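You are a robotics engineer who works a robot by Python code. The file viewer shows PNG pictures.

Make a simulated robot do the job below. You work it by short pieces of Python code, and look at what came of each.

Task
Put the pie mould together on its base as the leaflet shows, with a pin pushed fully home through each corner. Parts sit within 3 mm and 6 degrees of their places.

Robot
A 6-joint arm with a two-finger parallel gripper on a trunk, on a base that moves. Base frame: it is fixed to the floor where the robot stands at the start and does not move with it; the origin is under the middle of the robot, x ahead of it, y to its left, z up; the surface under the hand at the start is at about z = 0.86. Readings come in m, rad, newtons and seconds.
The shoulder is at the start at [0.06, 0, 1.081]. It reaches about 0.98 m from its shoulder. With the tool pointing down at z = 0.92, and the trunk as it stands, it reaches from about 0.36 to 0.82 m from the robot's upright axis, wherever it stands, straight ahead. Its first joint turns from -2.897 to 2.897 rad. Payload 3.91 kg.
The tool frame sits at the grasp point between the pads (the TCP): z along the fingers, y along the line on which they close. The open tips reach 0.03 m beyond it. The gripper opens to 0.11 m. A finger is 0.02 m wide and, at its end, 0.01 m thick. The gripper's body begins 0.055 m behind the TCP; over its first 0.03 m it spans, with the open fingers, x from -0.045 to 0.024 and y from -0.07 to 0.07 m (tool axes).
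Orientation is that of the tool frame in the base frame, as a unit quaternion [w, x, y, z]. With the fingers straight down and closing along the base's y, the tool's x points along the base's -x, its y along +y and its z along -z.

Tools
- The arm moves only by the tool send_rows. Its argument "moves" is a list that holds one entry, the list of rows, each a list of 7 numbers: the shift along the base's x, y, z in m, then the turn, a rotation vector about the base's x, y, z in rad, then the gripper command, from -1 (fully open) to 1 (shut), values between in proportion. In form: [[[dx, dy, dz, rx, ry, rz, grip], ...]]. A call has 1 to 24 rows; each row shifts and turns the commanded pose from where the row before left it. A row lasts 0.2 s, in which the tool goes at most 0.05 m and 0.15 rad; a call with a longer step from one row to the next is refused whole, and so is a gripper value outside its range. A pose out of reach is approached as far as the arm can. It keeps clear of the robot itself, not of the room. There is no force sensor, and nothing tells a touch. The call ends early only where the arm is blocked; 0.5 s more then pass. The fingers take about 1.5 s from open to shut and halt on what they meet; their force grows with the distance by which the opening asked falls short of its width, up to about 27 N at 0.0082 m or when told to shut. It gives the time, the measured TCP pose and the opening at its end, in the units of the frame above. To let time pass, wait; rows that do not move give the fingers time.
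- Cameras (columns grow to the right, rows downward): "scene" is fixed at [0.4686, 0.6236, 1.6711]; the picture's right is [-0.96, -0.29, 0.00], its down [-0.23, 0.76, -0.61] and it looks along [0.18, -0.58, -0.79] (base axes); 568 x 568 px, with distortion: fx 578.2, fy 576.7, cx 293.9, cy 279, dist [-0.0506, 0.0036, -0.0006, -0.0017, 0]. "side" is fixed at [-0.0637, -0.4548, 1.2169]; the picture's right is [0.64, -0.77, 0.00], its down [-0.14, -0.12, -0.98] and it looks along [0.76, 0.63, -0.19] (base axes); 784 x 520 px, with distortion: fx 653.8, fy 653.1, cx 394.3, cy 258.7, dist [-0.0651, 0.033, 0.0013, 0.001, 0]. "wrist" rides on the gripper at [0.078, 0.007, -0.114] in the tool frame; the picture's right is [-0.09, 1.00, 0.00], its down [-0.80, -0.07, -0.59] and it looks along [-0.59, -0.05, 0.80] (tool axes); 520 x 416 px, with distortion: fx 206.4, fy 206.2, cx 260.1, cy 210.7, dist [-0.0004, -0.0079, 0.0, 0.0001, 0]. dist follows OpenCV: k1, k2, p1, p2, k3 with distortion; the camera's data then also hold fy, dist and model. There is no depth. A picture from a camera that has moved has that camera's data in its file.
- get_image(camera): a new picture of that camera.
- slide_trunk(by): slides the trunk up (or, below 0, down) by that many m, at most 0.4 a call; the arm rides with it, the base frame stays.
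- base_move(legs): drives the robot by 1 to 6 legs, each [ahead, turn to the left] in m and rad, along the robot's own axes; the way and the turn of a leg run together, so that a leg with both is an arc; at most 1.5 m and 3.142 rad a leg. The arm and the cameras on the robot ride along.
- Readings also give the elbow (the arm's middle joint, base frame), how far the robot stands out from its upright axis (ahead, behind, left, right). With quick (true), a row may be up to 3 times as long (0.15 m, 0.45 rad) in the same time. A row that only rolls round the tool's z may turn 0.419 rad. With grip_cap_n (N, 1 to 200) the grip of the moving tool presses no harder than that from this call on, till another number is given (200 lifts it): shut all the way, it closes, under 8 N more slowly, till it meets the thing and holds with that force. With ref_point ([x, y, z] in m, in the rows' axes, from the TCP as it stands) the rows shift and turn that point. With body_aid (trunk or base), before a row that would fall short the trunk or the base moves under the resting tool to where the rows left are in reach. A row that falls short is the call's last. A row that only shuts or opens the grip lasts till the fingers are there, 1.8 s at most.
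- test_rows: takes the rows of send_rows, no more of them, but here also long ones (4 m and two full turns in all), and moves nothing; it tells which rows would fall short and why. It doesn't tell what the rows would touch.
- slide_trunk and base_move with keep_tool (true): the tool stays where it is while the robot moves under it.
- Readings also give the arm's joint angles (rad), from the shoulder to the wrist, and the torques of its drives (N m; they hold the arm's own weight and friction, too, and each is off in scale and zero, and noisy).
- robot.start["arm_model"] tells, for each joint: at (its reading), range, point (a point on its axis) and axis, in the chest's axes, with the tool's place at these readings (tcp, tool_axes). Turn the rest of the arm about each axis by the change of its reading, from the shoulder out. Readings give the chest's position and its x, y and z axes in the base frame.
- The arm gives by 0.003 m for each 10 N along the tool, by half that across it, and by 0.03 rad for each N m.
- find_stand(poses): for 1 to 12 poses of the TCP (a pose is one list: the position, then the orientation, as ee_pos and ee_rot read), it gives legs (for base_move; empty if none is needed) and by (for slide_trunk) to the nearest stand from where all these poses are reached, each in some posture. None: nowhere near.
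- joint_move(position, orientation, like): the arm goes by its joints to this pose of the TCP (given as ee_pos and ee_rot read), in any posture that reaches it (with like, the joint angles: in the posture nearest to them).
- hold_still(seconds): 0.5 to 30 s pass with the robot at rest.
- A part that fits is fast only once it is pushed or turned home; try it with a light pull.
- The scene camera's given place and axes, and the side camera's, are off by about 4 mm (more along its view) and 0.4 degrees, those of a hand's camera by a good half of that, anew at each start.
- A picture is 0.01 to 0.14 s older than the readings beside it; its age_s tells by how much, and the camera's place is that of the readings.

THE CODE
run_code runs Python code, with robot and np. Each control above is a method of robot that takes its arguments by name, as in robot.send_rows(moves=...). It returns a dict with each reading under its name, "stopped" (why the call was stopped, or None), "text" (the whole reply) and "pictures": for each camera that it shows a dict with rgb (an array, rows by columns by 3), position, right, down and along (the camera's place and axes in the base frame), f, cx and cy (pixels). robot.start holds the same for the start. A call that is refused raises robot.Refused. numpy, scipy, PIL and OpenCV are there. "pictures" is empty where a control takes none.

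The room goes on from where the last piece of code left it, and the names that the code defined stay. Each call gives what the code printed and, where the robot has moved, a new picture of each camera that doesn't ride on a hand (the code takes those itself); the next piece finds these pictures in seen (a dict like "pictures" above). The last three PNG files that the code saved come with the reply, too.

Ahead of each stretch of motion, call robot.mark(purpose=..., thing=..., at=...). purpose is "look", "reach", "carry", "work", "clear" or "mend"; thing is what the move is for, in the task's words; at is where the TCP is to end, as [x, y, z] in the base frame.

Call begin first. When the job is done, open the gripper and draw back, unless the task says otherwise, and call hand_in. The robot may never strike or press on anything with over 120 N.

Request:
begin()

```text
The code runs in /workdir/runs/start0.
time: 0.0
ee_pos: [0.4177, -0.2548, 1.1857]
ee_rot: [-0.001, 0.0, 1.0, 0.0]
finger_gap: 0.1101
joint angles: [0.62, 0.098, 0.0, 1.805, 0.0, 1.239, -0.62]
joint torques: [0.13, -11.34, -0.38, -8.67, 0.09, -0.01, -0.02]
elbow: [0.1234, -0.047, 1.4742]
trunk travel left (down, up): [-0.506, 0.104]
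robot x, y, heading: [-0.0017, -0.0018, -0.005]
stands out: [0.472, 0.26, 0.263, 0.325]
chest position: [0.002, -0.0004, 1.0813]
chest axes: [[1.0, 0.0, -0.0001], [0.0, 1.0, 0.0], [0.0001, 0.0, 1.0]]
at 0 s; pictures: scene, side
```

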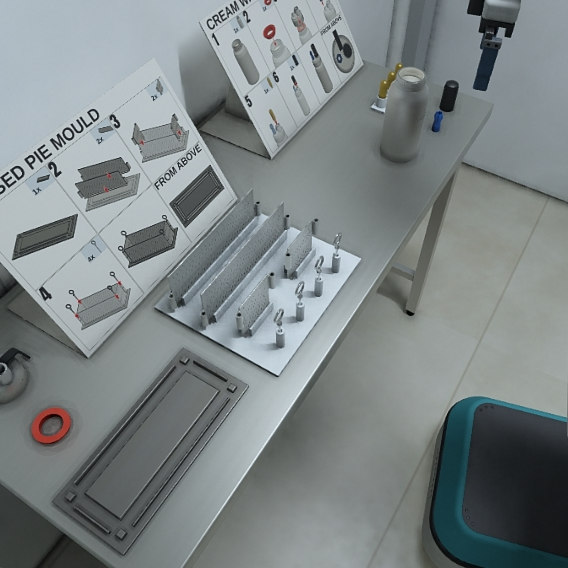

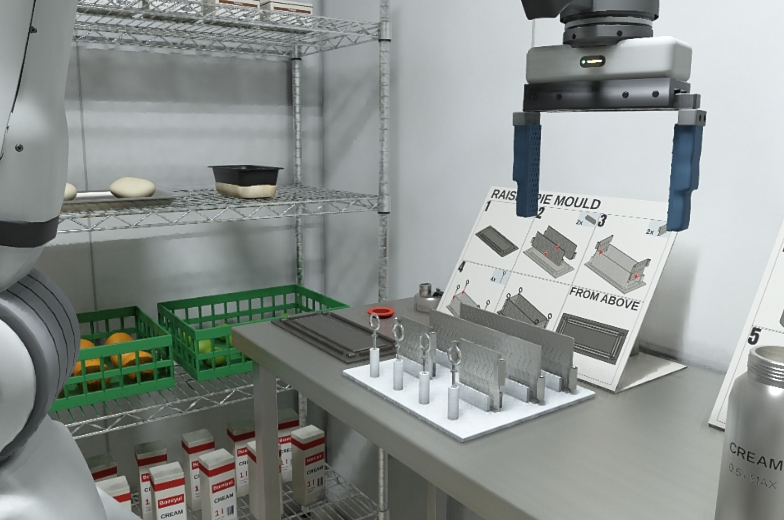

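```python
import cv2, os
from PIL import Image
print(robot.start.keys())
for k,v in robot.start.items():
    if k not in ('pictures',): print(k, v if k!='text' else '')
P=robot.start['pictures']
for n,p in P.items():
    print(n,{k:v for k,v in p.items() if k!='rgb'})
def crop(p,box,s,name):
    im=Image.fromarray(p['rgb'] if isinstance(p,dict) else p).crop(box)
    im=im.resize((int(im.width*s),int(im.height*s)),Image.BICUBIC); im.save(name)
crop(P['scene'],(0,50,260,370),4,'a.png')
crop(P['scene'],(140,170,380,390),5,'b.png')
w=robot.get_image(camera='wrist')
print({k:v for k,v in w['pictures']['wrist'].items() if k!='rgb'})
crop(w['pictures']['wrist'],(0,0,520,416),2,'c.png')
```

```text
dict_keys(['stopped', 'text', 'time', 'ee_pos', 'ee_rot', 'finger_gap', 'joint angles', 'joint torques', 'elbow', 'trunk travel left (down, up)', 'robot x, y, heading', 'stands out', 'chest position', 'chest axes', 'pictures', 'arm_model'])
stopped None
text 
time 0.0
ee_pos [0.4177, -0.2548, 1.1857]
ee_rot [-0.001, 0.0, 1.0, 0.0]
finger_gap 0.1101
joint angles [0.62, 0.098, 0.0, 1.805, 0.0, 1.239, -0.62]
joint torques [0.13, -11.34, -0.38, -8.67, 0.09, -0.01, -0.02]
elbow [0.1234, -0.047, 1.4742]
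trunk travel left (down, up) [-0.506, 0.104]
robot x, y, heading [-0.0017, -0.0018, -0.005]
stands out [0.472, 0.26, 0.263, 0.325]
chest position [0.002, -0.0004, 1.0813]
chest axes [[1.0, 0.0, -0.0001], [0.0, 1.0, 0.0], [0.0001, 0.0, 1.0]]
arm_model {'at': [0.61889, 0.09844, 0.0, 1.80415, 0.0, 1.23901, -0.61889], 'range': [[-2.86234, 2.86234], [-1.46608, 2.05949], [0.0, 0.0], [0.03491, 2.56563], [-2.86234, 2.86234], [-2.00713, 2.00713], [-3.00197, 3.00197]], 'point': [[0.0599, 0.0, -0.1598], [0.0599, 0.0, 0.0002], [0.0695, -0.0068, 0.1196], [0.1226, -0.0446, 0.3945], [0.2238, -0.1167, 0.3917], [0.4175, -0.2547, 0.3097], [0.4175, -0.2547, 0.2397]], 'axis': [[0.0001, 0.0, -1.0], [0.5801, 0.8145, 0.0], [0.0, 0.0, 0.0], [0.5801, 0.8145, 0.0], [0.7701, -0.5485, -0.3258], [0.5801, 0.8145, 0.0], [0.0, 0.0, -1.0]], 'slides': [False, False, False, False, False, False, False], 'tcp': [0.4175, -0.2547, 0.1047], 'tool_axes': [[-1.0, 0.0, 0.0], [0.0, 1.0, 0.0], [0.0, 0.0, -1.0]]}
scene {'position': array([0.4686, 0.6236, 1.6711]), 'right': array([-0.9577, -0.2877,  0.    ]), 'down': array([-0.2279,  0.7588, -0.6102]), 'along': array([ 0.1755, -0.5844, -0.7923]), 'f': 578.2, 'cx': 293.9, 'cy': 279.0, 'fy': 576.7, 'dist': array([-0.0506,  0.0036, -0.0006, -0.0017,  0.    ]), 'model': 'radial', 'age_s': 0.104}
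wrist {'position': array([ 0.3406, -0.2481,  1.3007]), 'right': array([ 0.0879,  0.9961, -0.0017]), 'down': array([ 0.801 , -0.0696,  0.5947]), 'along': array([ 0.5923, -0.0536, -0.804 ]), 'f': 206.4, 'cx': 260.1, 'cy': 210.7, 'fy': 206.2, 'dist': array([-0.0004, -0.0079,  0.    ,  0.0001,  0.    ]), 'model': 'radial', 'age_s': 0.1}
side {'position': array([-0.0637, -0.4548,  1.2169]), 'right': array([ 0.6399, -0.7685,  0.    ]), 'down': array([-0.1423, -0.1185, -0.9827]), 'along': array([ 0.7552,  0.6288, -0.1852]), 'f': 653.8, 'cx': 394.3, 'cy': 258.7, 'fy': 653.1, 'dist': array([-0.0651,  0.033 ,  0.0013,  0.001 ,  0.    ]), 'model': 'radial', 'age_s': 0.095}
{'position': array([ 0.3406, -0.2481,  1.3007]), 'right': array([ 0.0879,  0.9961, -0.0017]), 'down': array([ 0.801 , -0.0696,  0.5947]), 'along': array([ 0.5923, -0.0536, -0.804 ]), 'f': 206.4, 'cx': 260.1, 'cy': 210.7, 'fy': 206.2, 'dist': array([-0.0004, -0.0079,  0.    ,  0.0001,  0.    ]), 'model': 'radial', 'age_s': 0.1}
at 0 s; pictures: a.png, b.png, c.png
```

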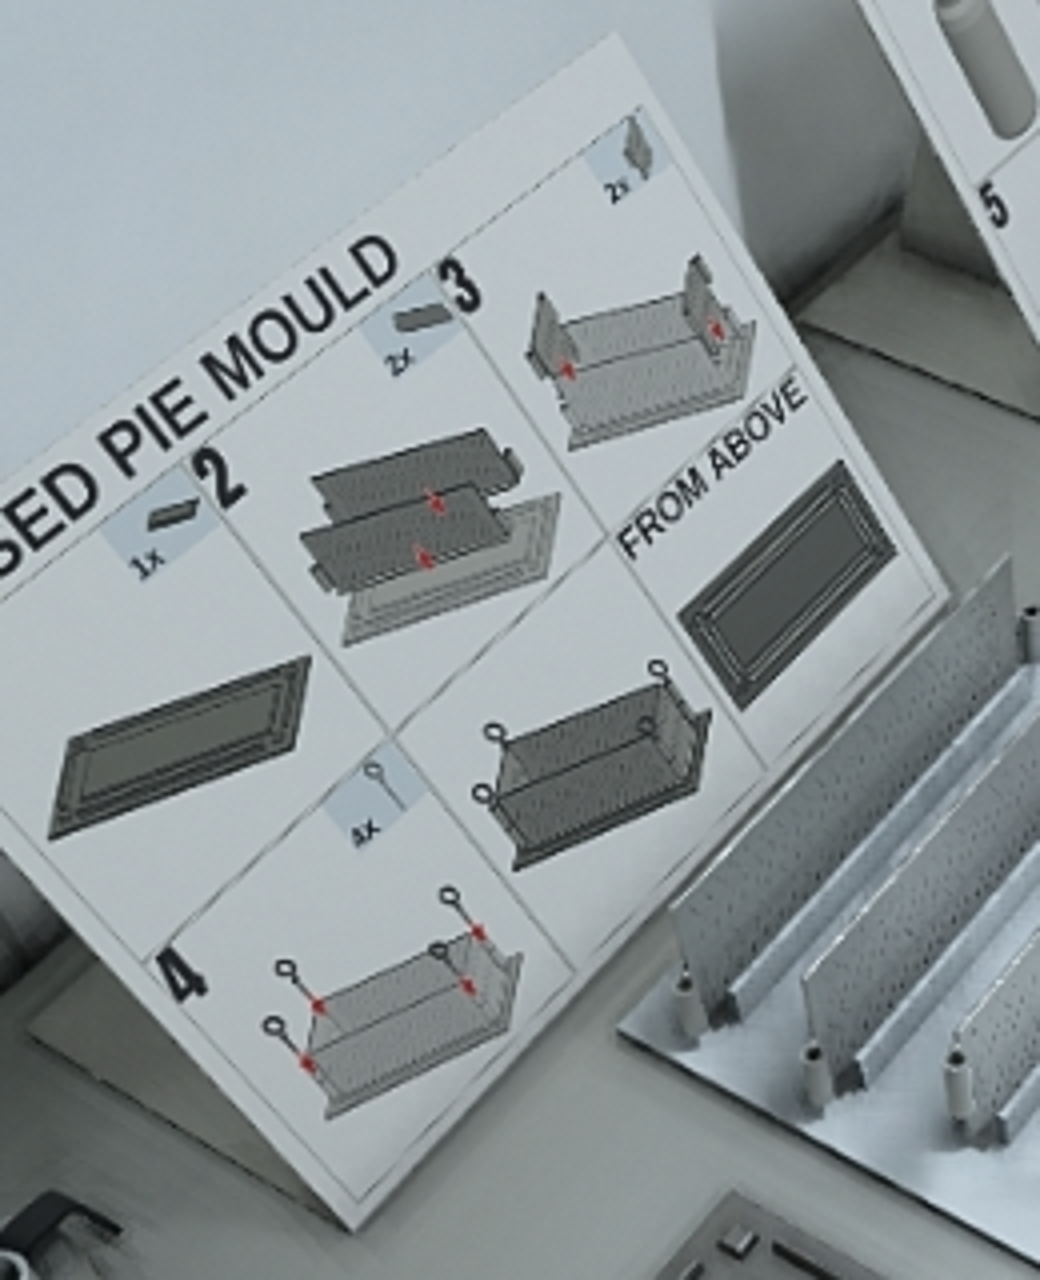

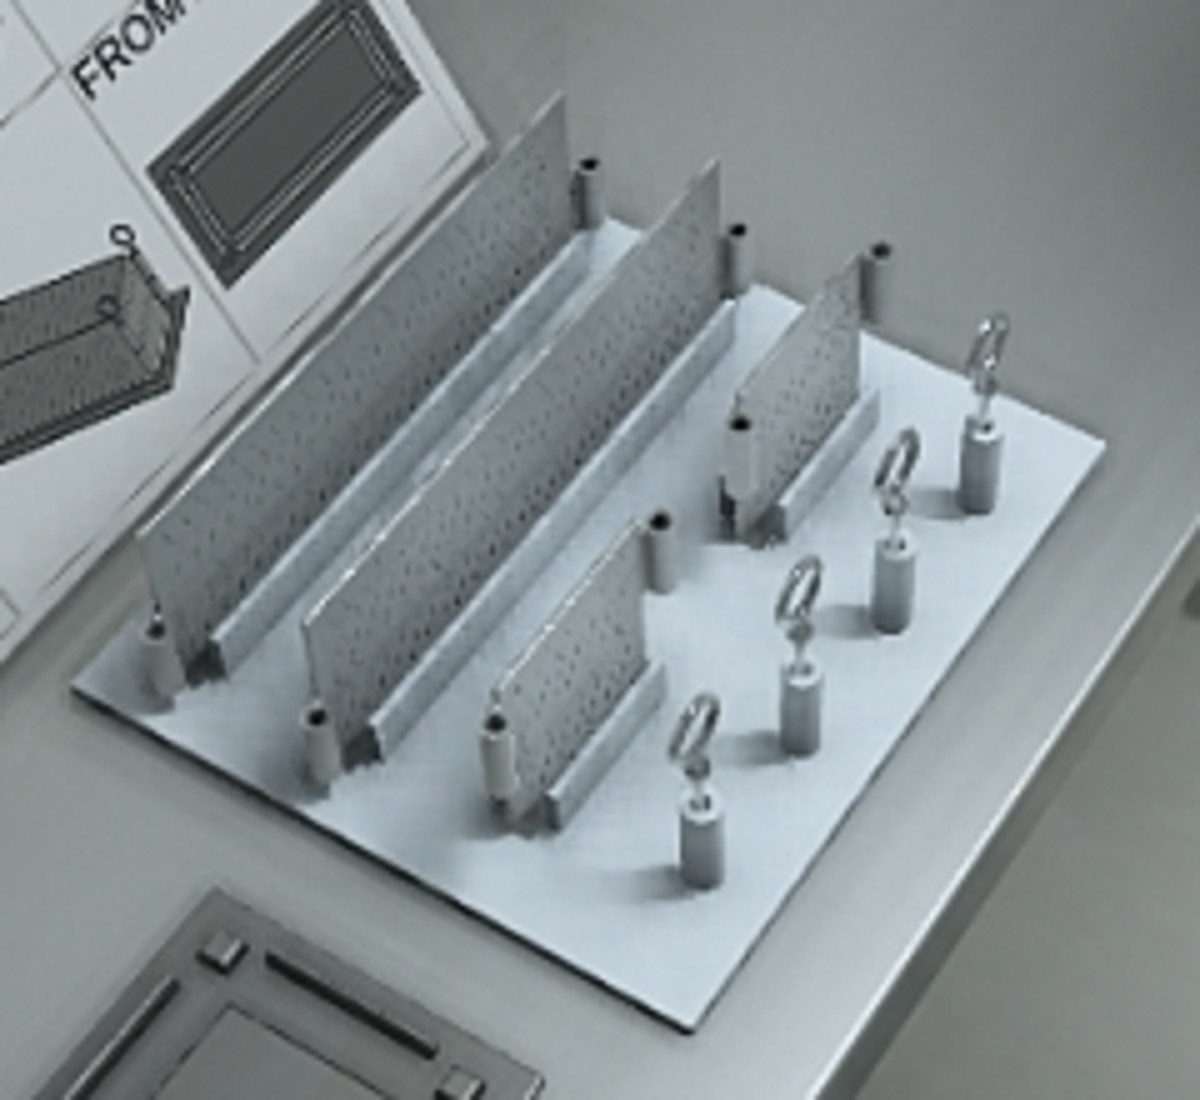

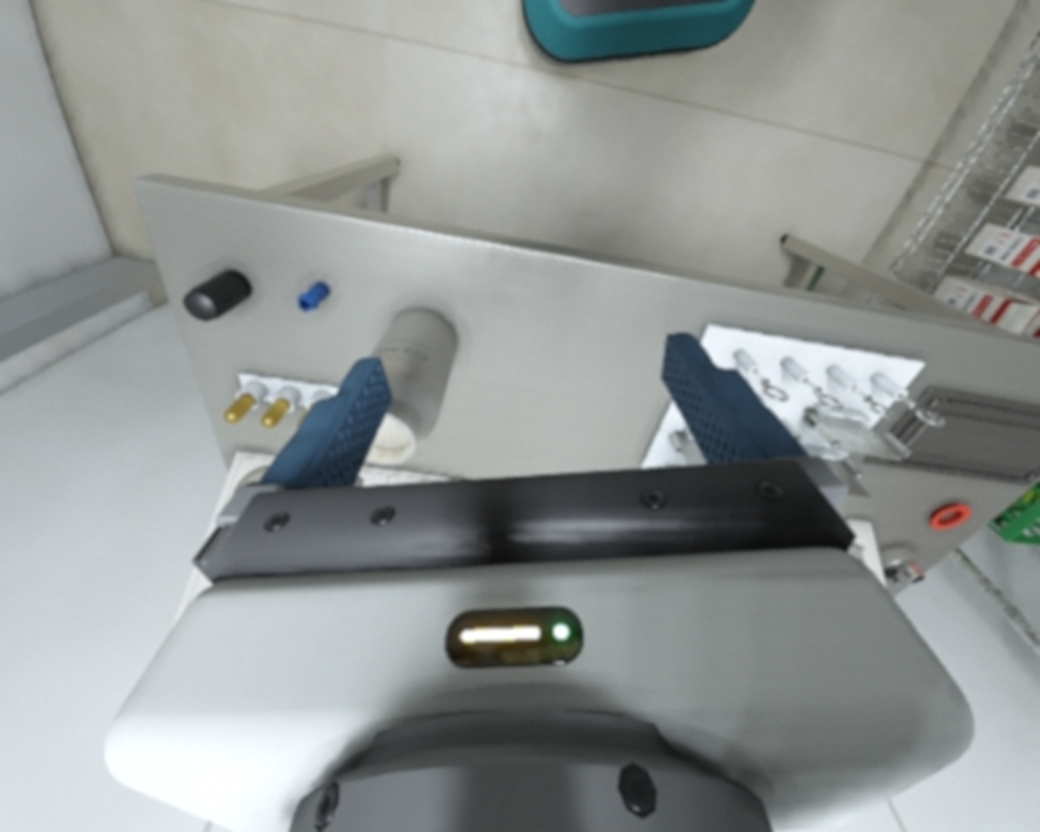

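```python
crop(P['scene'],(40,335,260,565),5,'a.png')
crop(P['side'],(260,280,610,450),4,'b.png')
crop(P['side'],(440,180,700,390),5,'c.png')
```

```text
at 0 s; pictures: a.png, b.png, c.png
```

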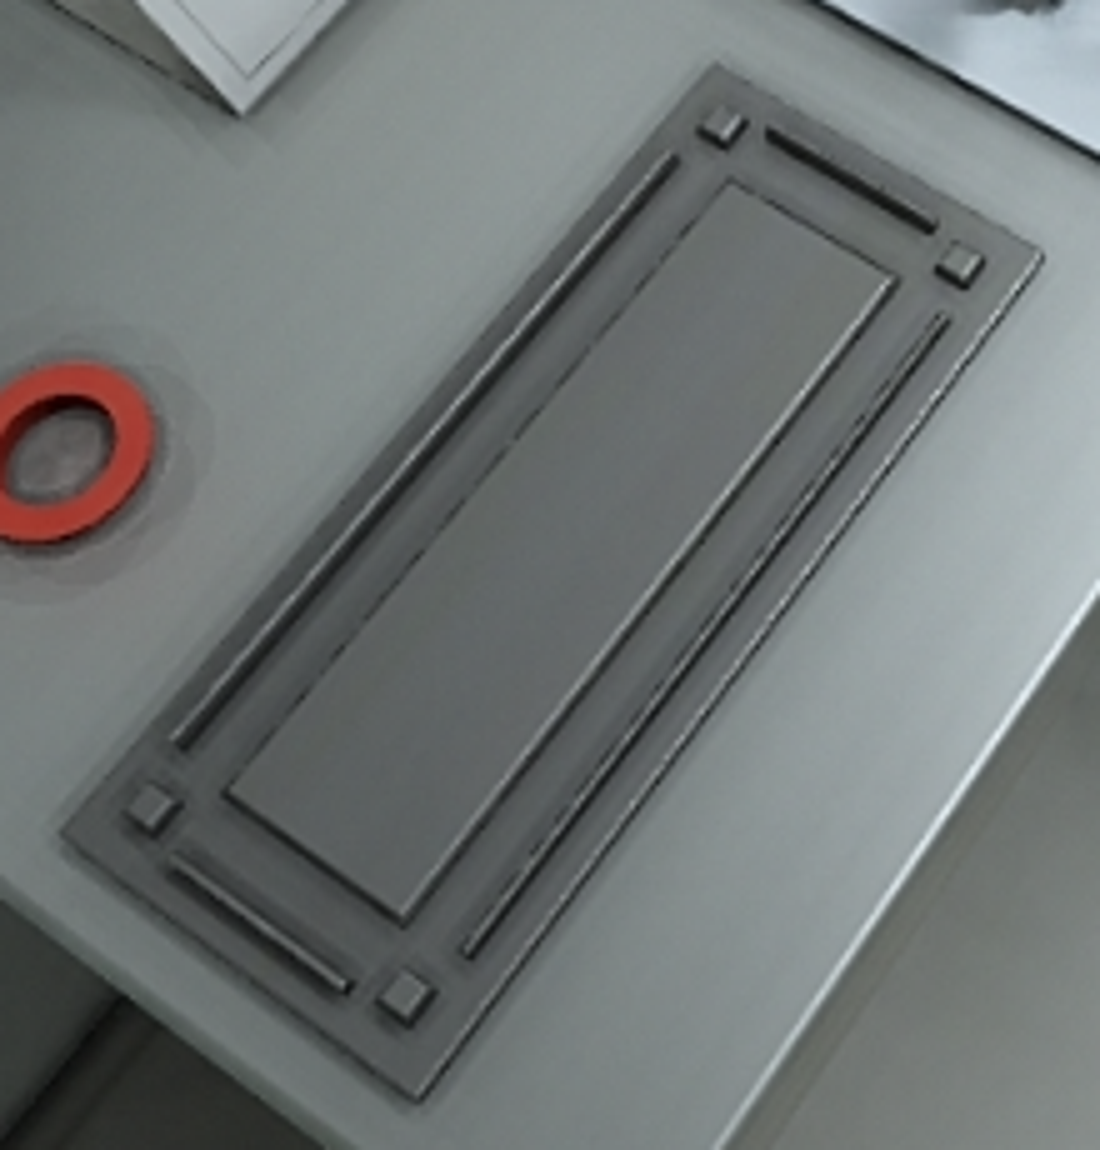

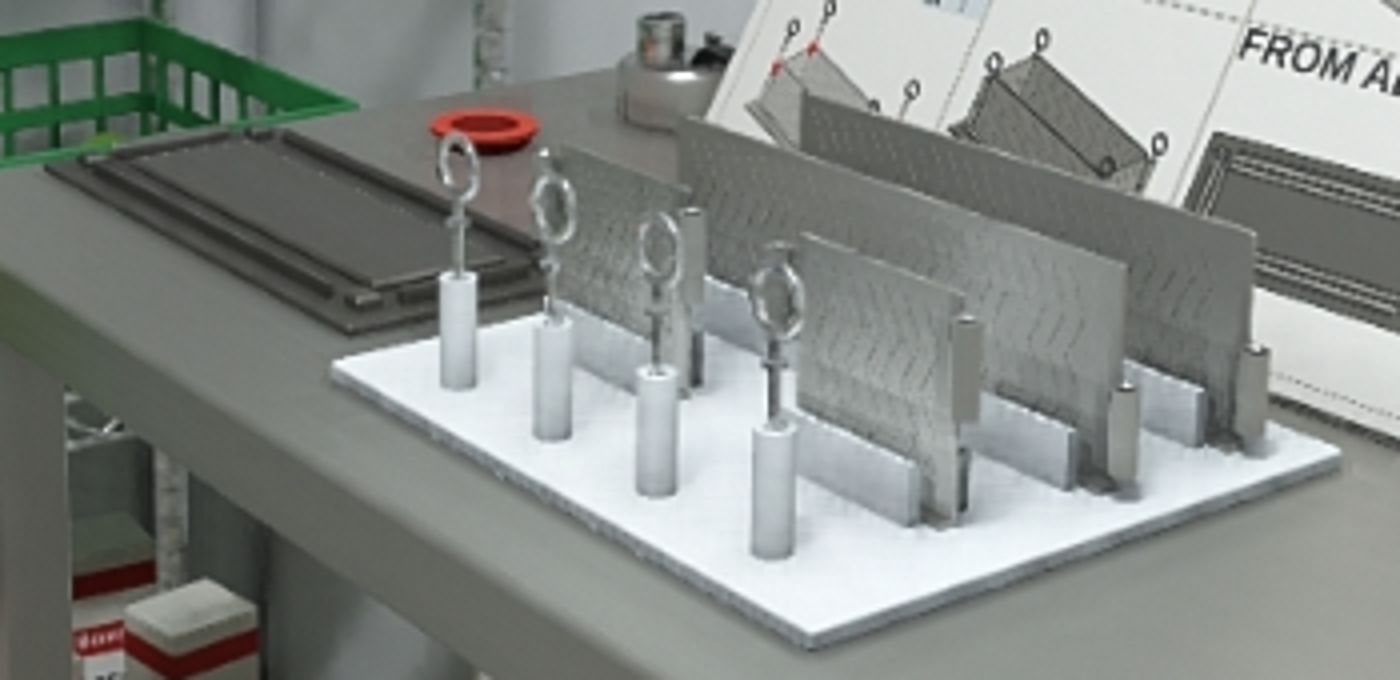

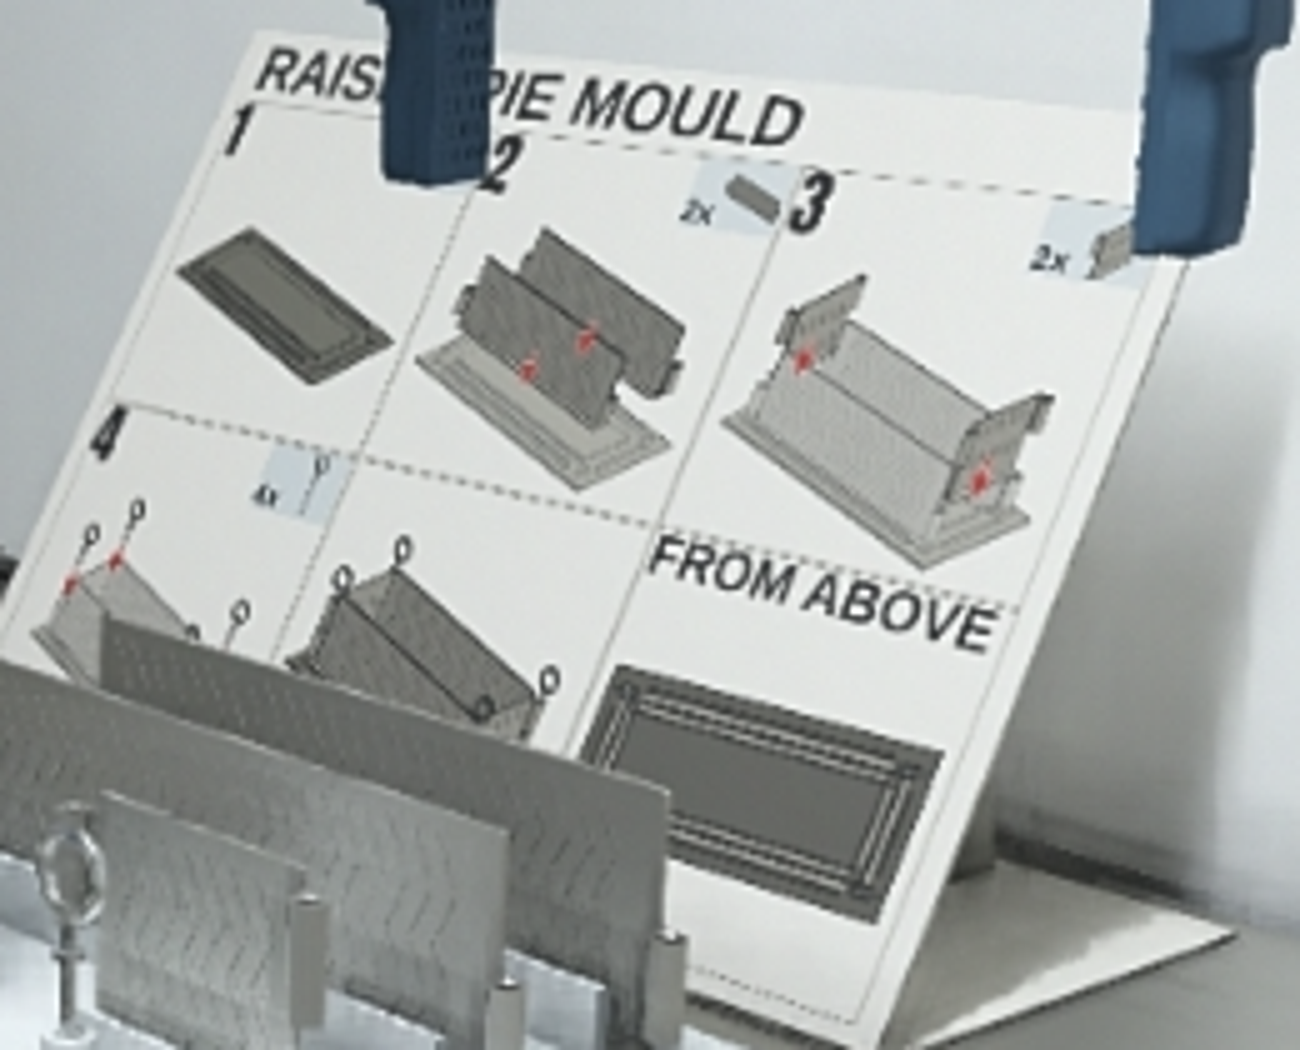

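```python
from scipy.spatial.transform import Rotation as Rot
from scipy.optimize import least_squares
np.set_printoptions(precision=4,suppress=True,linewidth=150)
def camR(p):
    R=np.array([p['right'],p['down'],p['along']],float)
    u,_,vt=np.linalg.svd(R); return u@vt
def K(p): return np.array([[p['f'],0,p['cx']],[0,p['fy'],p['cy']],[0,0,1.]])
def proj(p,X):
    X=np.atleast_2d(np.array(X,float)); Y=(X-p['position'])@camR(p).T
    x=Y[:,0]/Y[:,2]; y=Y[:,1]/Y[:,2]; k1,k2,p1,p2,k3=p['dist']; r2=x*x+y*y
    d=1+k1*r2+k2*r2**2+k3*r2**3
    xd=x*d+2*p1*x*y+p2*(r2+2*x*x); yd=y*d+p1*(r2+2*y*y)+2*p2*x*y
    return np.c_[p['f']*xd+p['cx'],p['fy']*yd+p['cy']]
def ray(p,uv):
    n=cv2.undistortPoints(np.array(uv,float).reshape(-1,1,2),K(p),np.array(p['dist'],float)).reshape(-1,2)
    d=np.c_[n,np.ones(len(n))]@camR(p); return d/np.linalg.norm(d,axis=1,keepdims=True)
def onz(p,uv,z):
    d=ray(p,uv); t=(z-p['position'][2])/d[:,2]; return p['position']+d*t[:,None]
def tri(obs):
    A=np.zeros((3,3));b=np.zeros(3)
    for p,uv in obs:
        d=ray(p,uv)[0]; M=np.eye(3)-np.outer(d,d); A+=M; b+=M@p['position']
    X=np.linalg.solve(A,b)
    return X,[np.round(proj(p,X)[0]-uv,1) for p,uv in obs]
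def un(uv,box,s): return (np.array(uv,float)+0.5)/s-0.5+np.array(box[:2])
S0,D0=P['scene'],P['side']; W0=w['pictures']['wrist']
sb=lambda *uv: un(uv,(140,170),5); sa=lambda *uv: un(uv,(40,335),5); db=lambda *uv: un(uv,(260,280),4)
pairs={
'rack near -y':(sb(1104,440),db(810,634)),
'rack near +y':(sb(690,1026),db(333,364)),
'longfar top -y':(sb(562,93),db(1253,232)),
'longfar top +y':(sb(140,538),db(804,96)),
'longnear top -y':(sb(716,161),db(1124,265)),
'longnear top +y':(sb(305,622),db(682,119)),
'kn longfar -y':(sb(589,163),db(1258,349)),
'kn longnear -y':(sb(738,230),db(1127,387)),
'kn shortA -y':(sb(881,249),db(968,319)),
'kn shortB -y':(sb(660,520),db(693,210)),
'shortA top +y':(sb(738,396),db(803,235)),
'tube1':(sb(983,425),db(774,427)),
'tube2':(sb(897,544),db(657,372)),
'tube3':(sb(802,670),db(552,321)),
'tube4':(sb(702,802),db(458,276)),
'ring1':(sb(988,343),db(777,301)),
'ring2':(sb(897,461),db(660,249)),
'ring3':(sb(800,590),db(555,206)),
'ring4':(sb(695,728),db(459,167)),
'base near -y':(sa(1043,255),db(350,327)),
'base near +y':(sa(418,1095),db(45,168)),
'floor near -y':(sa(896,276),db(372,283)),
'block near -y':(sa(961,260),db(362,297)),
}
for k,(a,b) in pairs.items():
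    X,e=tri([(S0,a),(D0,b)]); print(k,X,e)
```

```text
rack near -y [ 0.5454 -0.0539  0.8625] [array([0.2, 0.4]), array([ 0.6, -0.4])]
rack near +y [0.6179 0.216  0.8621] [array([-0.1, -0.2]), array([-0.2,  0.1])]
longfar top -y [ 0.762  -0.0905  0.9424] [array([0.1, 0.4]), array([ 0.4, -0.4])]
longfar top +y [0.8248 0.1397 0.9401] [array([0.1, 0.3]), array([ 0.3, -0.2])]
longnear top -y [ 0.6984 -0.0736  0.9428] [array([0.1, 0.2]), array([ 0.2, -0.2])]
longnear top +y [0.7611 0.1558 0.9407] [array([0.2, 0.4]), array([ 0.3, -0.2])]
kn longfar -y [ 0.7562 -0.0972  0.9026] [array([0.1, 0.2]), array([ 0.3, -0.2])]
kn longnear -y [ 0.6925 -0.0797  0.9032] [array([0.1, 0.2]), array([ 0.2, -0.2])]
kn shortA -y [ 0.632  -0.0536  0.9377] [array([0.1, 0.2]), array([ 0.3, -0.2])]
kn shortB -y [0.6686 0.0827 0.9381] [array([-0., -0.]), array([-0.,  0.])]
shortA top +y [0.659  0.0284 0.9421] [array([0., 0.]), array([ 0., -0.])]
tube1 [ 0.5834 -0.0129  0.9057] [array([0. , 0.1]), array([ 0.1, -0.1])]
tube2 [0.5985 0.0454 0.9055] [array([-0.1, -0.1]), array([-0.1,  0.1])]
tube3 [0.6145 0.1042 0.9057] [array([-0.1, -0.2]), array([-0.2,  0.1])]
tube4 [0.63  0.162 0.906] [array([-0.1, -0.1]), array([-0.1,  0.1])]
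ring1 [ 0.584  -0.013   0.9476] [array([0.1, 0.3]), array([ 0.3, -0.2])]
ring2 [0.5999 0.0453 0.9484] [array([0. , 0.1]), array([ 0.1, -0.1])]
ring3 [0.6156 0.1037 0.9479] [array([-0.1, -0.1]), array([-0.1,  0.1])]
ring4 [0.6313 0.1624 0.9476] [array([-0.1, -0.2]), array([-0.2,  0.1])]
base near -y [0.6569 0.2453 0.8593] [array([-0.4, -0.6]), array([-0.6,  0.3])]
base near +y [0.7325 0.5252 0.857 ] [array([-0.2, -0.3]), array([-0.2,  0.1])]
floor near -y [0.6958 0.2681 0.8635] [array([0.1, 0.2]), array([ 0.2, -0.1])]
block near -y [0.6784 0.2574 0.8643] [array([0.1, 0.1]), array([ 0.1, -0.1])]
at 0 s; pictures: none, as the robot has not moved
```

```python
def frame(th): 
    return np.array([np.sin(th),np.cos(th),0]),np.array([np.cos(th),-np.sin(th),0])
U,V=frame(np.radians(15.2)); Z=np.array([0,0,1.])
def loc(X): X=np.array(X); return np.stack([X@U,X@V,X@Z],-1)
def glob(L): L=np.array(L,float); return L[...,0:1]*U+L[...,1:2]*V+L[...,2:3]*Z
for k,(a,b) in pairs.items():
    X,e=tri([(S0,a),(D0,b)]); print(k,loc(X))
def rect(p,O,A,B,a,b,res,interp=cv2.INTER_CUBIC):
    aa=np.arange(a[0],a[1],res); bb=np.arange(b[0],b[1],res)
    X=np.array(O)+aa[None,:,None]*np.array(A)+bb[:,None,None]*np.array(B)
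    uv=proj(p,X.reshape(-1,3)).reshape(len(bb),len(aa),2).astype(np.float32)
    return cv2.remap(p['rgb'],uv[...,0],uv[...,1],interp)
def stretch(im,lo=1,hi=99):
    a,b=np.percentile(im,[lo,hi]); return np.clip((im.astype(float)-a)/(b-a)*255,0,255).astype(np.uint8)
im=rect(S0,[0,0,0.8635],U,V,(0.39,0.72),(0.55,0.70),0.00025)
Image.fromarray(stretch(im)).save('a.png')
for k,uv in {'c1':(716,63),'c2':(1043,255),'c3':(418,1095),'c4':(60,832)}.items(): print(k,loc(onz(S0,sa(*uv),0.859)))
for k,uv in {'f1':(733,180),'f2':(896,276),'f3':(403,915),'f4':(227,792),'b1':(722,123),'b2':(961,260),'b3':(406,992),'b4':(153,805)}.items(): print(k,loc(onz(S0,sa(*uv),0.8635)))
# leaflet
src=np.float32([un(x,(0,50),4) for x in [(642,105),(928,597),(357,1203),(575,968)]])
Xs=[tri([(S0,un(a,(0,50),4)),(D0,un(b,(440,180),5))]) for a,b in [((436,268),(805,170)),((607,540),(660,524)),((394,736),(358,457)),((148,960),(120,405))]]
print(Xs)
```

```text
rack near -y [0.091  0.5405 0.8625]
rack near +y [0.3704 0.5396 0.8621]
longfar top -y [0.1124 0.7591 0.9424]
longfar top +y [0.3511 0.7593 0.9401]
longnear top -y [0.1121 0.6933 0.9428]
longnear top +y [0.3499 0.6936 0.9407]
kn longfar -y [0.1045 0.7552 0.9026]
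kn longnear -y [0.1047 0.6892 0.9032]
kn shortA -y [0.114  0.6239 0.9377]
kn shortB -y [0.2551 0.6236 0.9381]
shortA top +y [0.2002 0.6285 0.9421]
tube1 [0.1405 0.5663 0.9057]
tube2 [0.2008 0.5657 0.9055]
tube3 [0.2616 0.5657 0.9057]
tube4 [0.3216 0.5655 0.906 ]
ring1 [0.1406 0.567  0.9476]
ring2 [0.201  0.567  0.9484]
ring3 [0.2614 0.5669 0.9479]
ring4 [0.3223 0.5667 0.9476]
base near -y [0.4089 0.5696 0.8593]
base near +y [0.6989 0.5691 0.857 ]
floor near -y [0.4411 0.6012 0.8635]
block near -y [0.4263 0.5872 0.8643]
c1 [[0.4086 0.6985 0.859 ]]
c2 [[0.4093 0.5687 0.859 ]]
c3 [[0.6991 0.568  0.859 ]]
c4 [[0.7009 0.6979 0.859 ]]
f1 [[0.4413 0.6649 0.8635]]
f2 [[0.441  0.6015 0.8635]]
f3 [[0.6666 0.6007 0.8635]]
f4 [[0.6679 0.6644 0.8635]]
b1 [[0.4269 0.6807 0.8635]]
b2 [[0.4259 0.5877 0.8635]]
b3 [[0.6813 0.5865 0.8635]]
b4 [[0.6817 0.6792 0.8635]]
[(array([ 0.9788, -0.0328,  1.0931]), [array([0.3, 1.4]), array([ 0.9, -1.1])]), (array([ 0.9181, -0.0139,  0.9791]), [array([0. , 0.1]), array([ 0.1, -0.1])]), (array([0.9505, 0.1164, 0.9794]), [array([0.2, 0.5]), array([ 0.3, -0.3])]), (array([0.9867, 0.2432, 0.9772]), [array([0.1, 0.3]), array([ 0.2, -0.2])])]
at 0 s; pictures: a.png
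```

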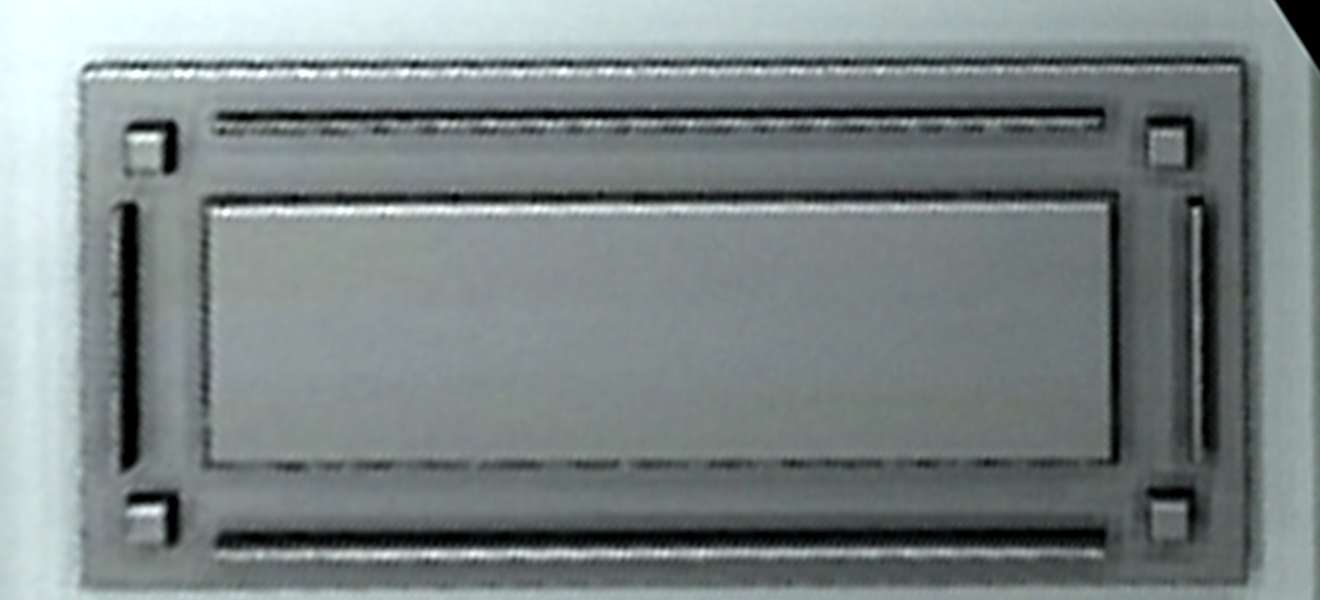

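```python
O=Xs[1][0]; A=Xs[1][0]-Xs[3][0]; A/=np.linalg.norm(A); B=Xs[1][0]-Xs[0][0]; B-=A*(A@B); B/=np.linalg.norm(B)
i1=rect(S0,O,A,B,(-0.28,0.145),(-0.14,0.14),0.0003); i2=rect(D0,O,A,B,(-0.28,0.145),(-0.14,0.14),0.0003)
Image.fromarray(stretch(i1)).save('a.png'); Image.fromarray(stretch(i2)).save('b.png')
def zoom(p,box,s,st=True):
    im=(p['rgb'] if isinstance(p,dict) else p)[box[1]:box[3],box[0]:box[2]]
    im=cv2.resize(im,None,fx=s,fy=s,interpolation=cv2.INTER_CUBIC)
    return stretch(im,0.2,99.8) if st else im
Image.fromarray(np.vstack([zoom(S0,(160,270,280,345),10),zoom(D0,(470,335,590,420),10)])).save('c.png')
```

```text
at 0 s; pictures: a.png, b.png, c.png
```

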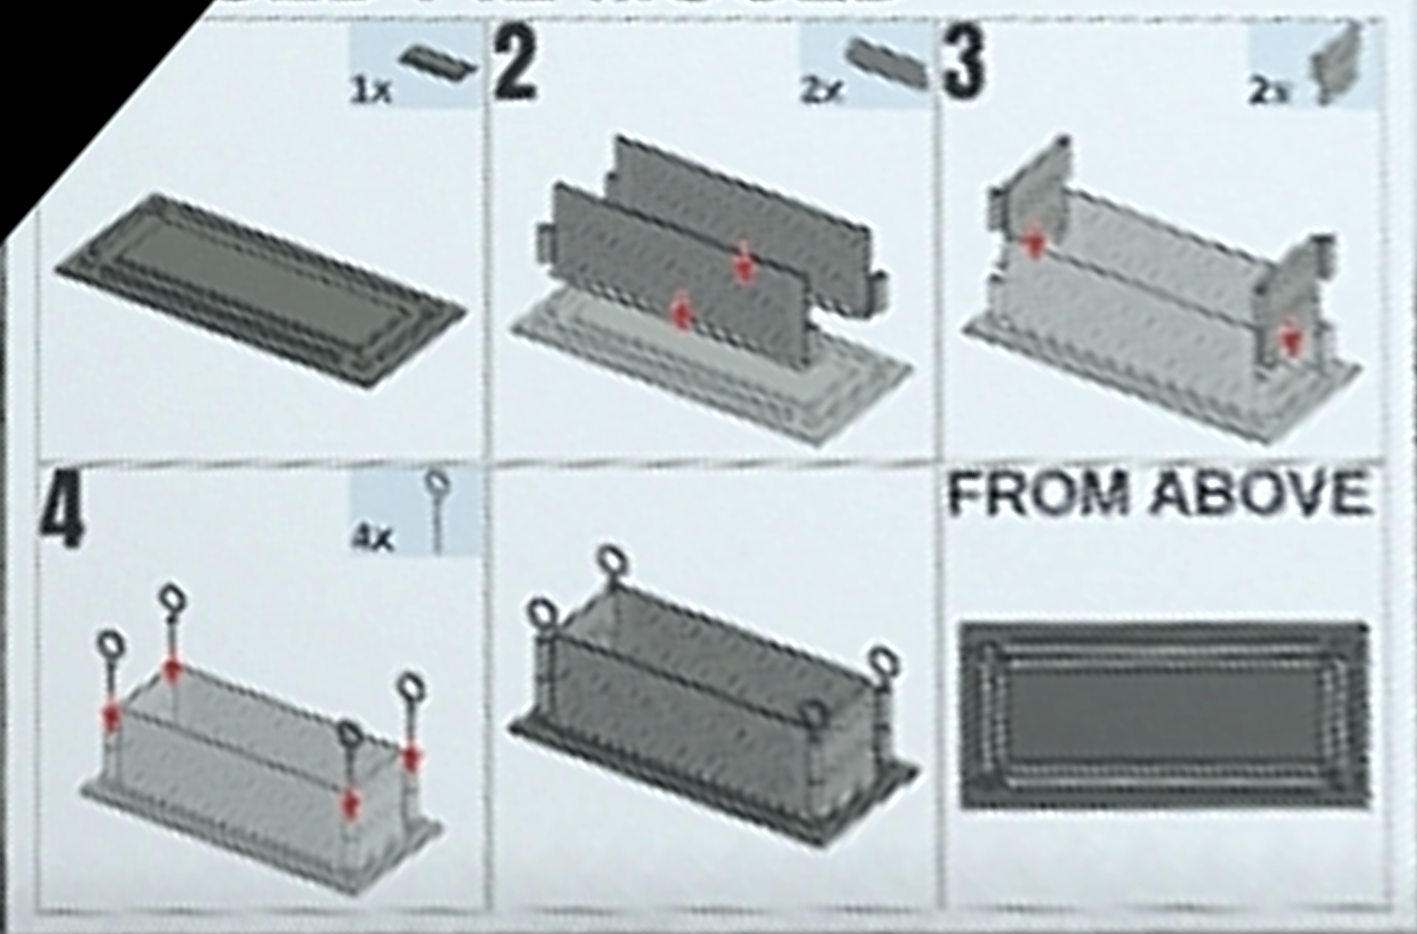

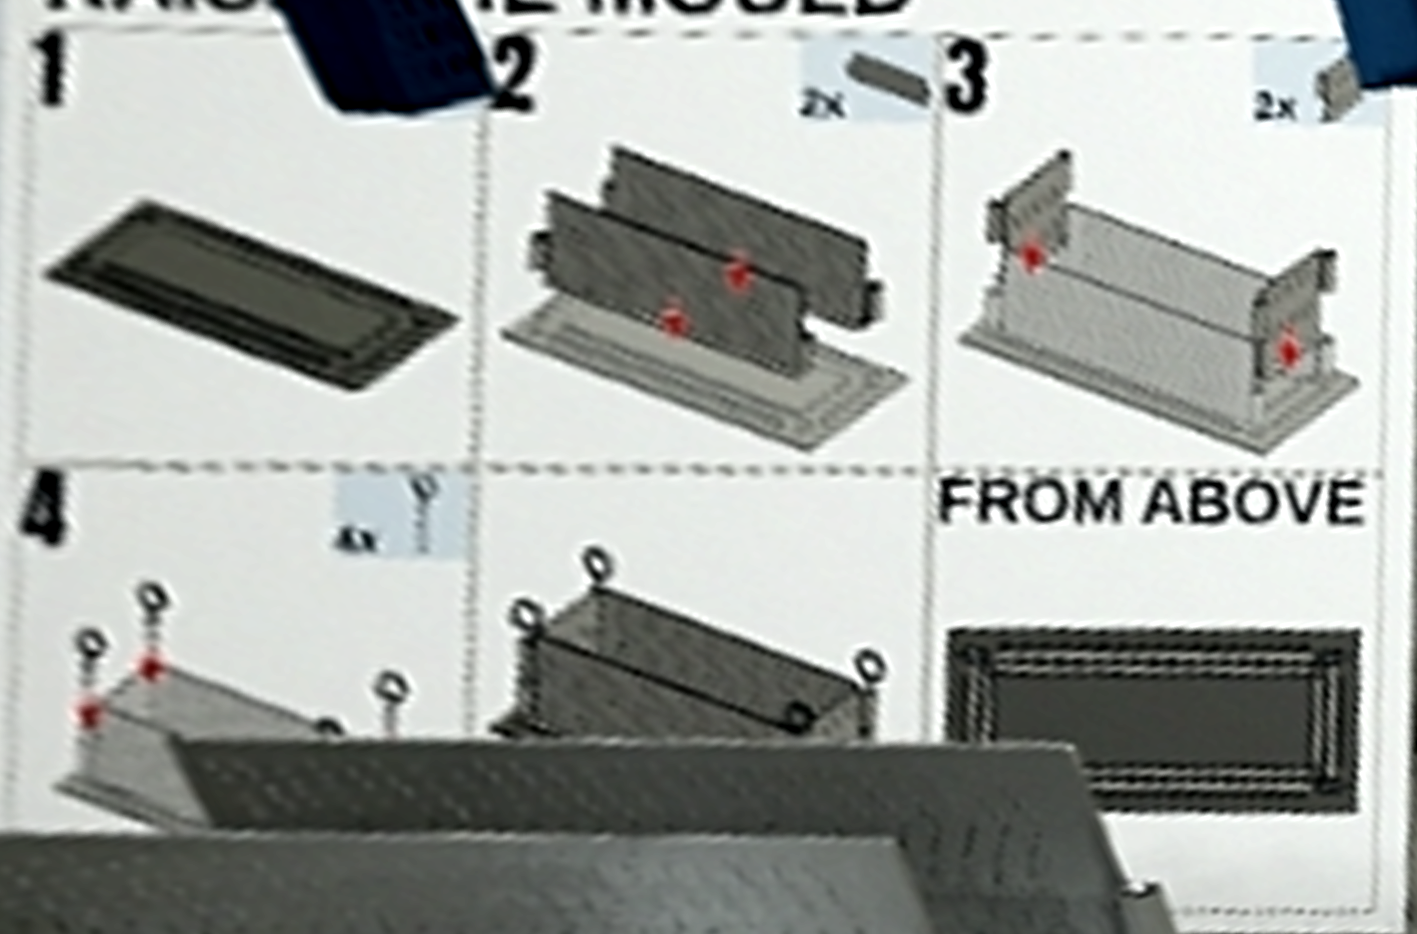

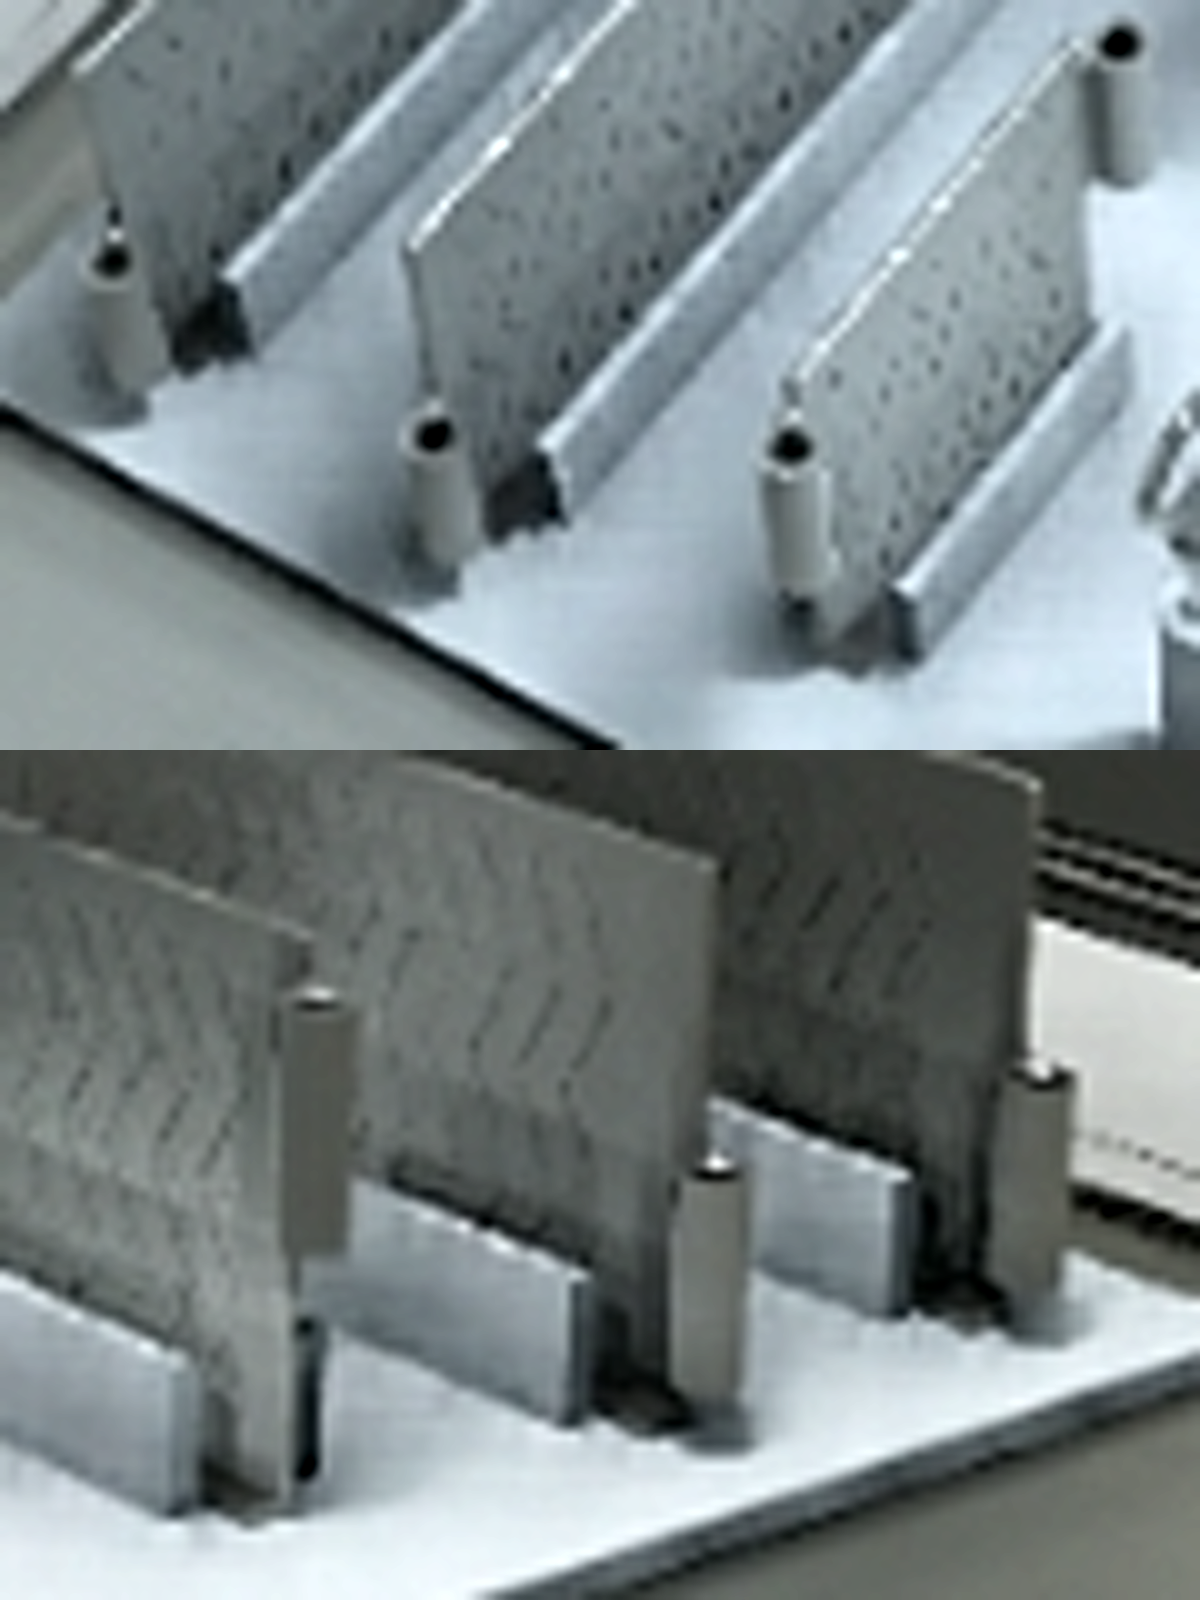

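```python
LOG=[]
def Rq(q): return Rot.from_quat([q[1],q[2],q[3],q[0]])
def snap(tag,cams=('wrist','scene','side')):
    d={'tag':tag}
    for c in cams:
        r=robot.get_image(camera=c); d[c]=r['pictures'][c]
        d['pos']=np.array(r['ee_pos']); d['R']=Rq(r['ee_rot']).as_matrix(); d['gap']=r['finger_gap']; d['q']=r['joint angles']; d['tau']=r['joint torques']
    LOG.append(d); print('snap',len(LOG)-1,tag,'loc',loc(d['pos']),'gap',d['gap']); return d
LOG.append({'tag':'start','wrist':W0,'scene':S0,'side':D0,'pos':np.array(robot.start['ee_pos']),'R':Rq(robot.start['ee_rot']).as_matrix(),'gap':0.11})
print(tri([(S0,(411,74)),(D0,(783,353))]))
robot.mark(purpose='reach',thing='long wall (drive to the rack and base)',at=[0.625,0.435,1.186])
r=robot.base_move(legs=[[0.0,0.95],[0.30,0.0]])
print(r['text'])
d=snap('after drive')
crop(d['wrist'],(0,0,520,416),2.5,'a.png')
```

```text
(array([ 0.5353, -0.3775,  1.0423]), [array([0.1, 0.7]), array([ 1.1, -1.2])])
time: 5.4
ee_pos: [0.6167, 0.4407, 1.1849]
ee_rot: [0.0, -0.464, 0.886, 0.0]
finger_gap: 0.1101
joint angles: [0.62, 0.098, 0.0, 1.805, 0.002, 1.239, -0.621]
joint torques: [0.03, -11.49, -0.37, -8.4, 0.13, -0.08, -0.07]
elbow: [0.2748, 0.3175, 1.4748]
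trunk travel left (down, up): [-0.506, 0.104]
robot x, y, heading: [0.1693, 0.2399, 0.966]
stands out: [0.471, 0.26, 0.263, 0.325]
chest position: [0.1706, 0.2437, 1.0808]
chest axes: [[0.5686, 0.8226, 0.0002], [-0.8226, 0.5686, 0.0], [-0.0001, -0.0002, 1.0]]
Traceback (most recent call last):
  File "code6", line 15, in <module>
    d=snap('after drive')
  File "code6", line 8, in snap
    d['pos']=np.array(r['ee_pos']); d['R']=Rq(r['ee_rot']).as_matrix(); d['gap']=r['finger_gap']; d['q']=r['joint angles']; d['tau']=r['joint torques']
                      ~^^^^^^^^^^
KeyError: 'ee_pos'
at 5 s; pictures: scene, side
```

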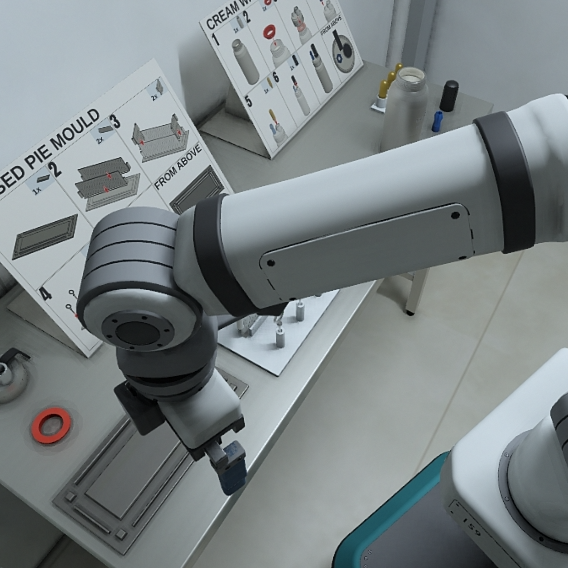

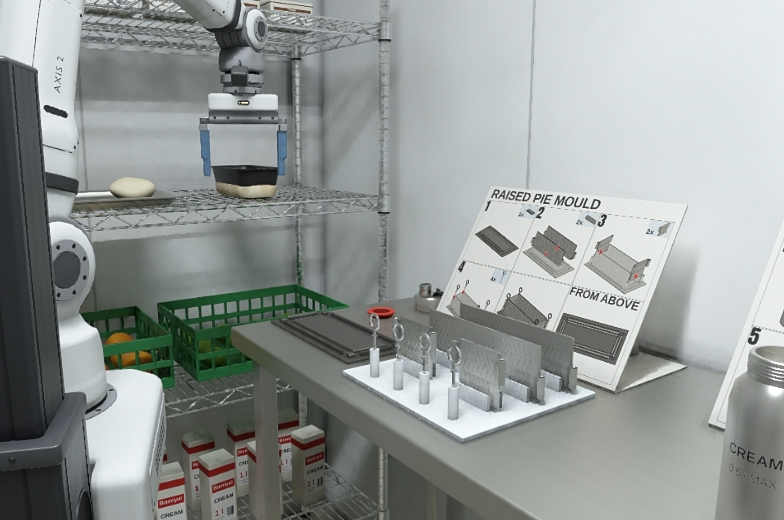

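```python
last=r
x=robot.get_image(camera='wrist'); print(x.keys(), x['text'])
def snap(tag,cams=('wrist','scene','side')):
    d={'tag':tag}; r=last
    for c in cams: d[c]=robot.get_image(camera=c)['pictures'][c]
    d['pos']=np.array(r['ee_pos']); d['R']=Rq(r['ee_rot']).as_matrix(); d['gap']=r['finger_gap']; d['q']=r['joint angles']; d['tau']=r['joint torques']
    LOG.append(d); print('snap',len(LOG)-1,tag,'loc',loc(d['pos']),'gap',d['gap']); return d
d=snap('after drive')
for d in LOG:
    p=d['wrist']; print(d['R'].T@(p['position']-d['pos']), camR(p)@d['R'])
crop(d['wrist'],(0,0,520,416),2.5,'a.png')
print(robot.test_rows.__doc__)
```

```text
dict_keys(['stopped', 'text', 'taken', 'pictures']) taken
snap 1 after drive loc [0.587  0.4796 1.1849] gap 0.1101
[ 0.0773  0.0067 -0.1148] [[-0.0879  0.9961  0.0015]
 [-0.7998 -0.0696 -0.5963]
 [-0.5939 -0.0536  0.8028]]
[ 0.0778  0.0074 -0.1166] [[-0.0864  0.9963 -0.0008]
 [-0.7994 -0.0698 -0.5968]
 [-0.5946 -0.0509  0.8024]]
None
at 5 s; pictures: a.png
```

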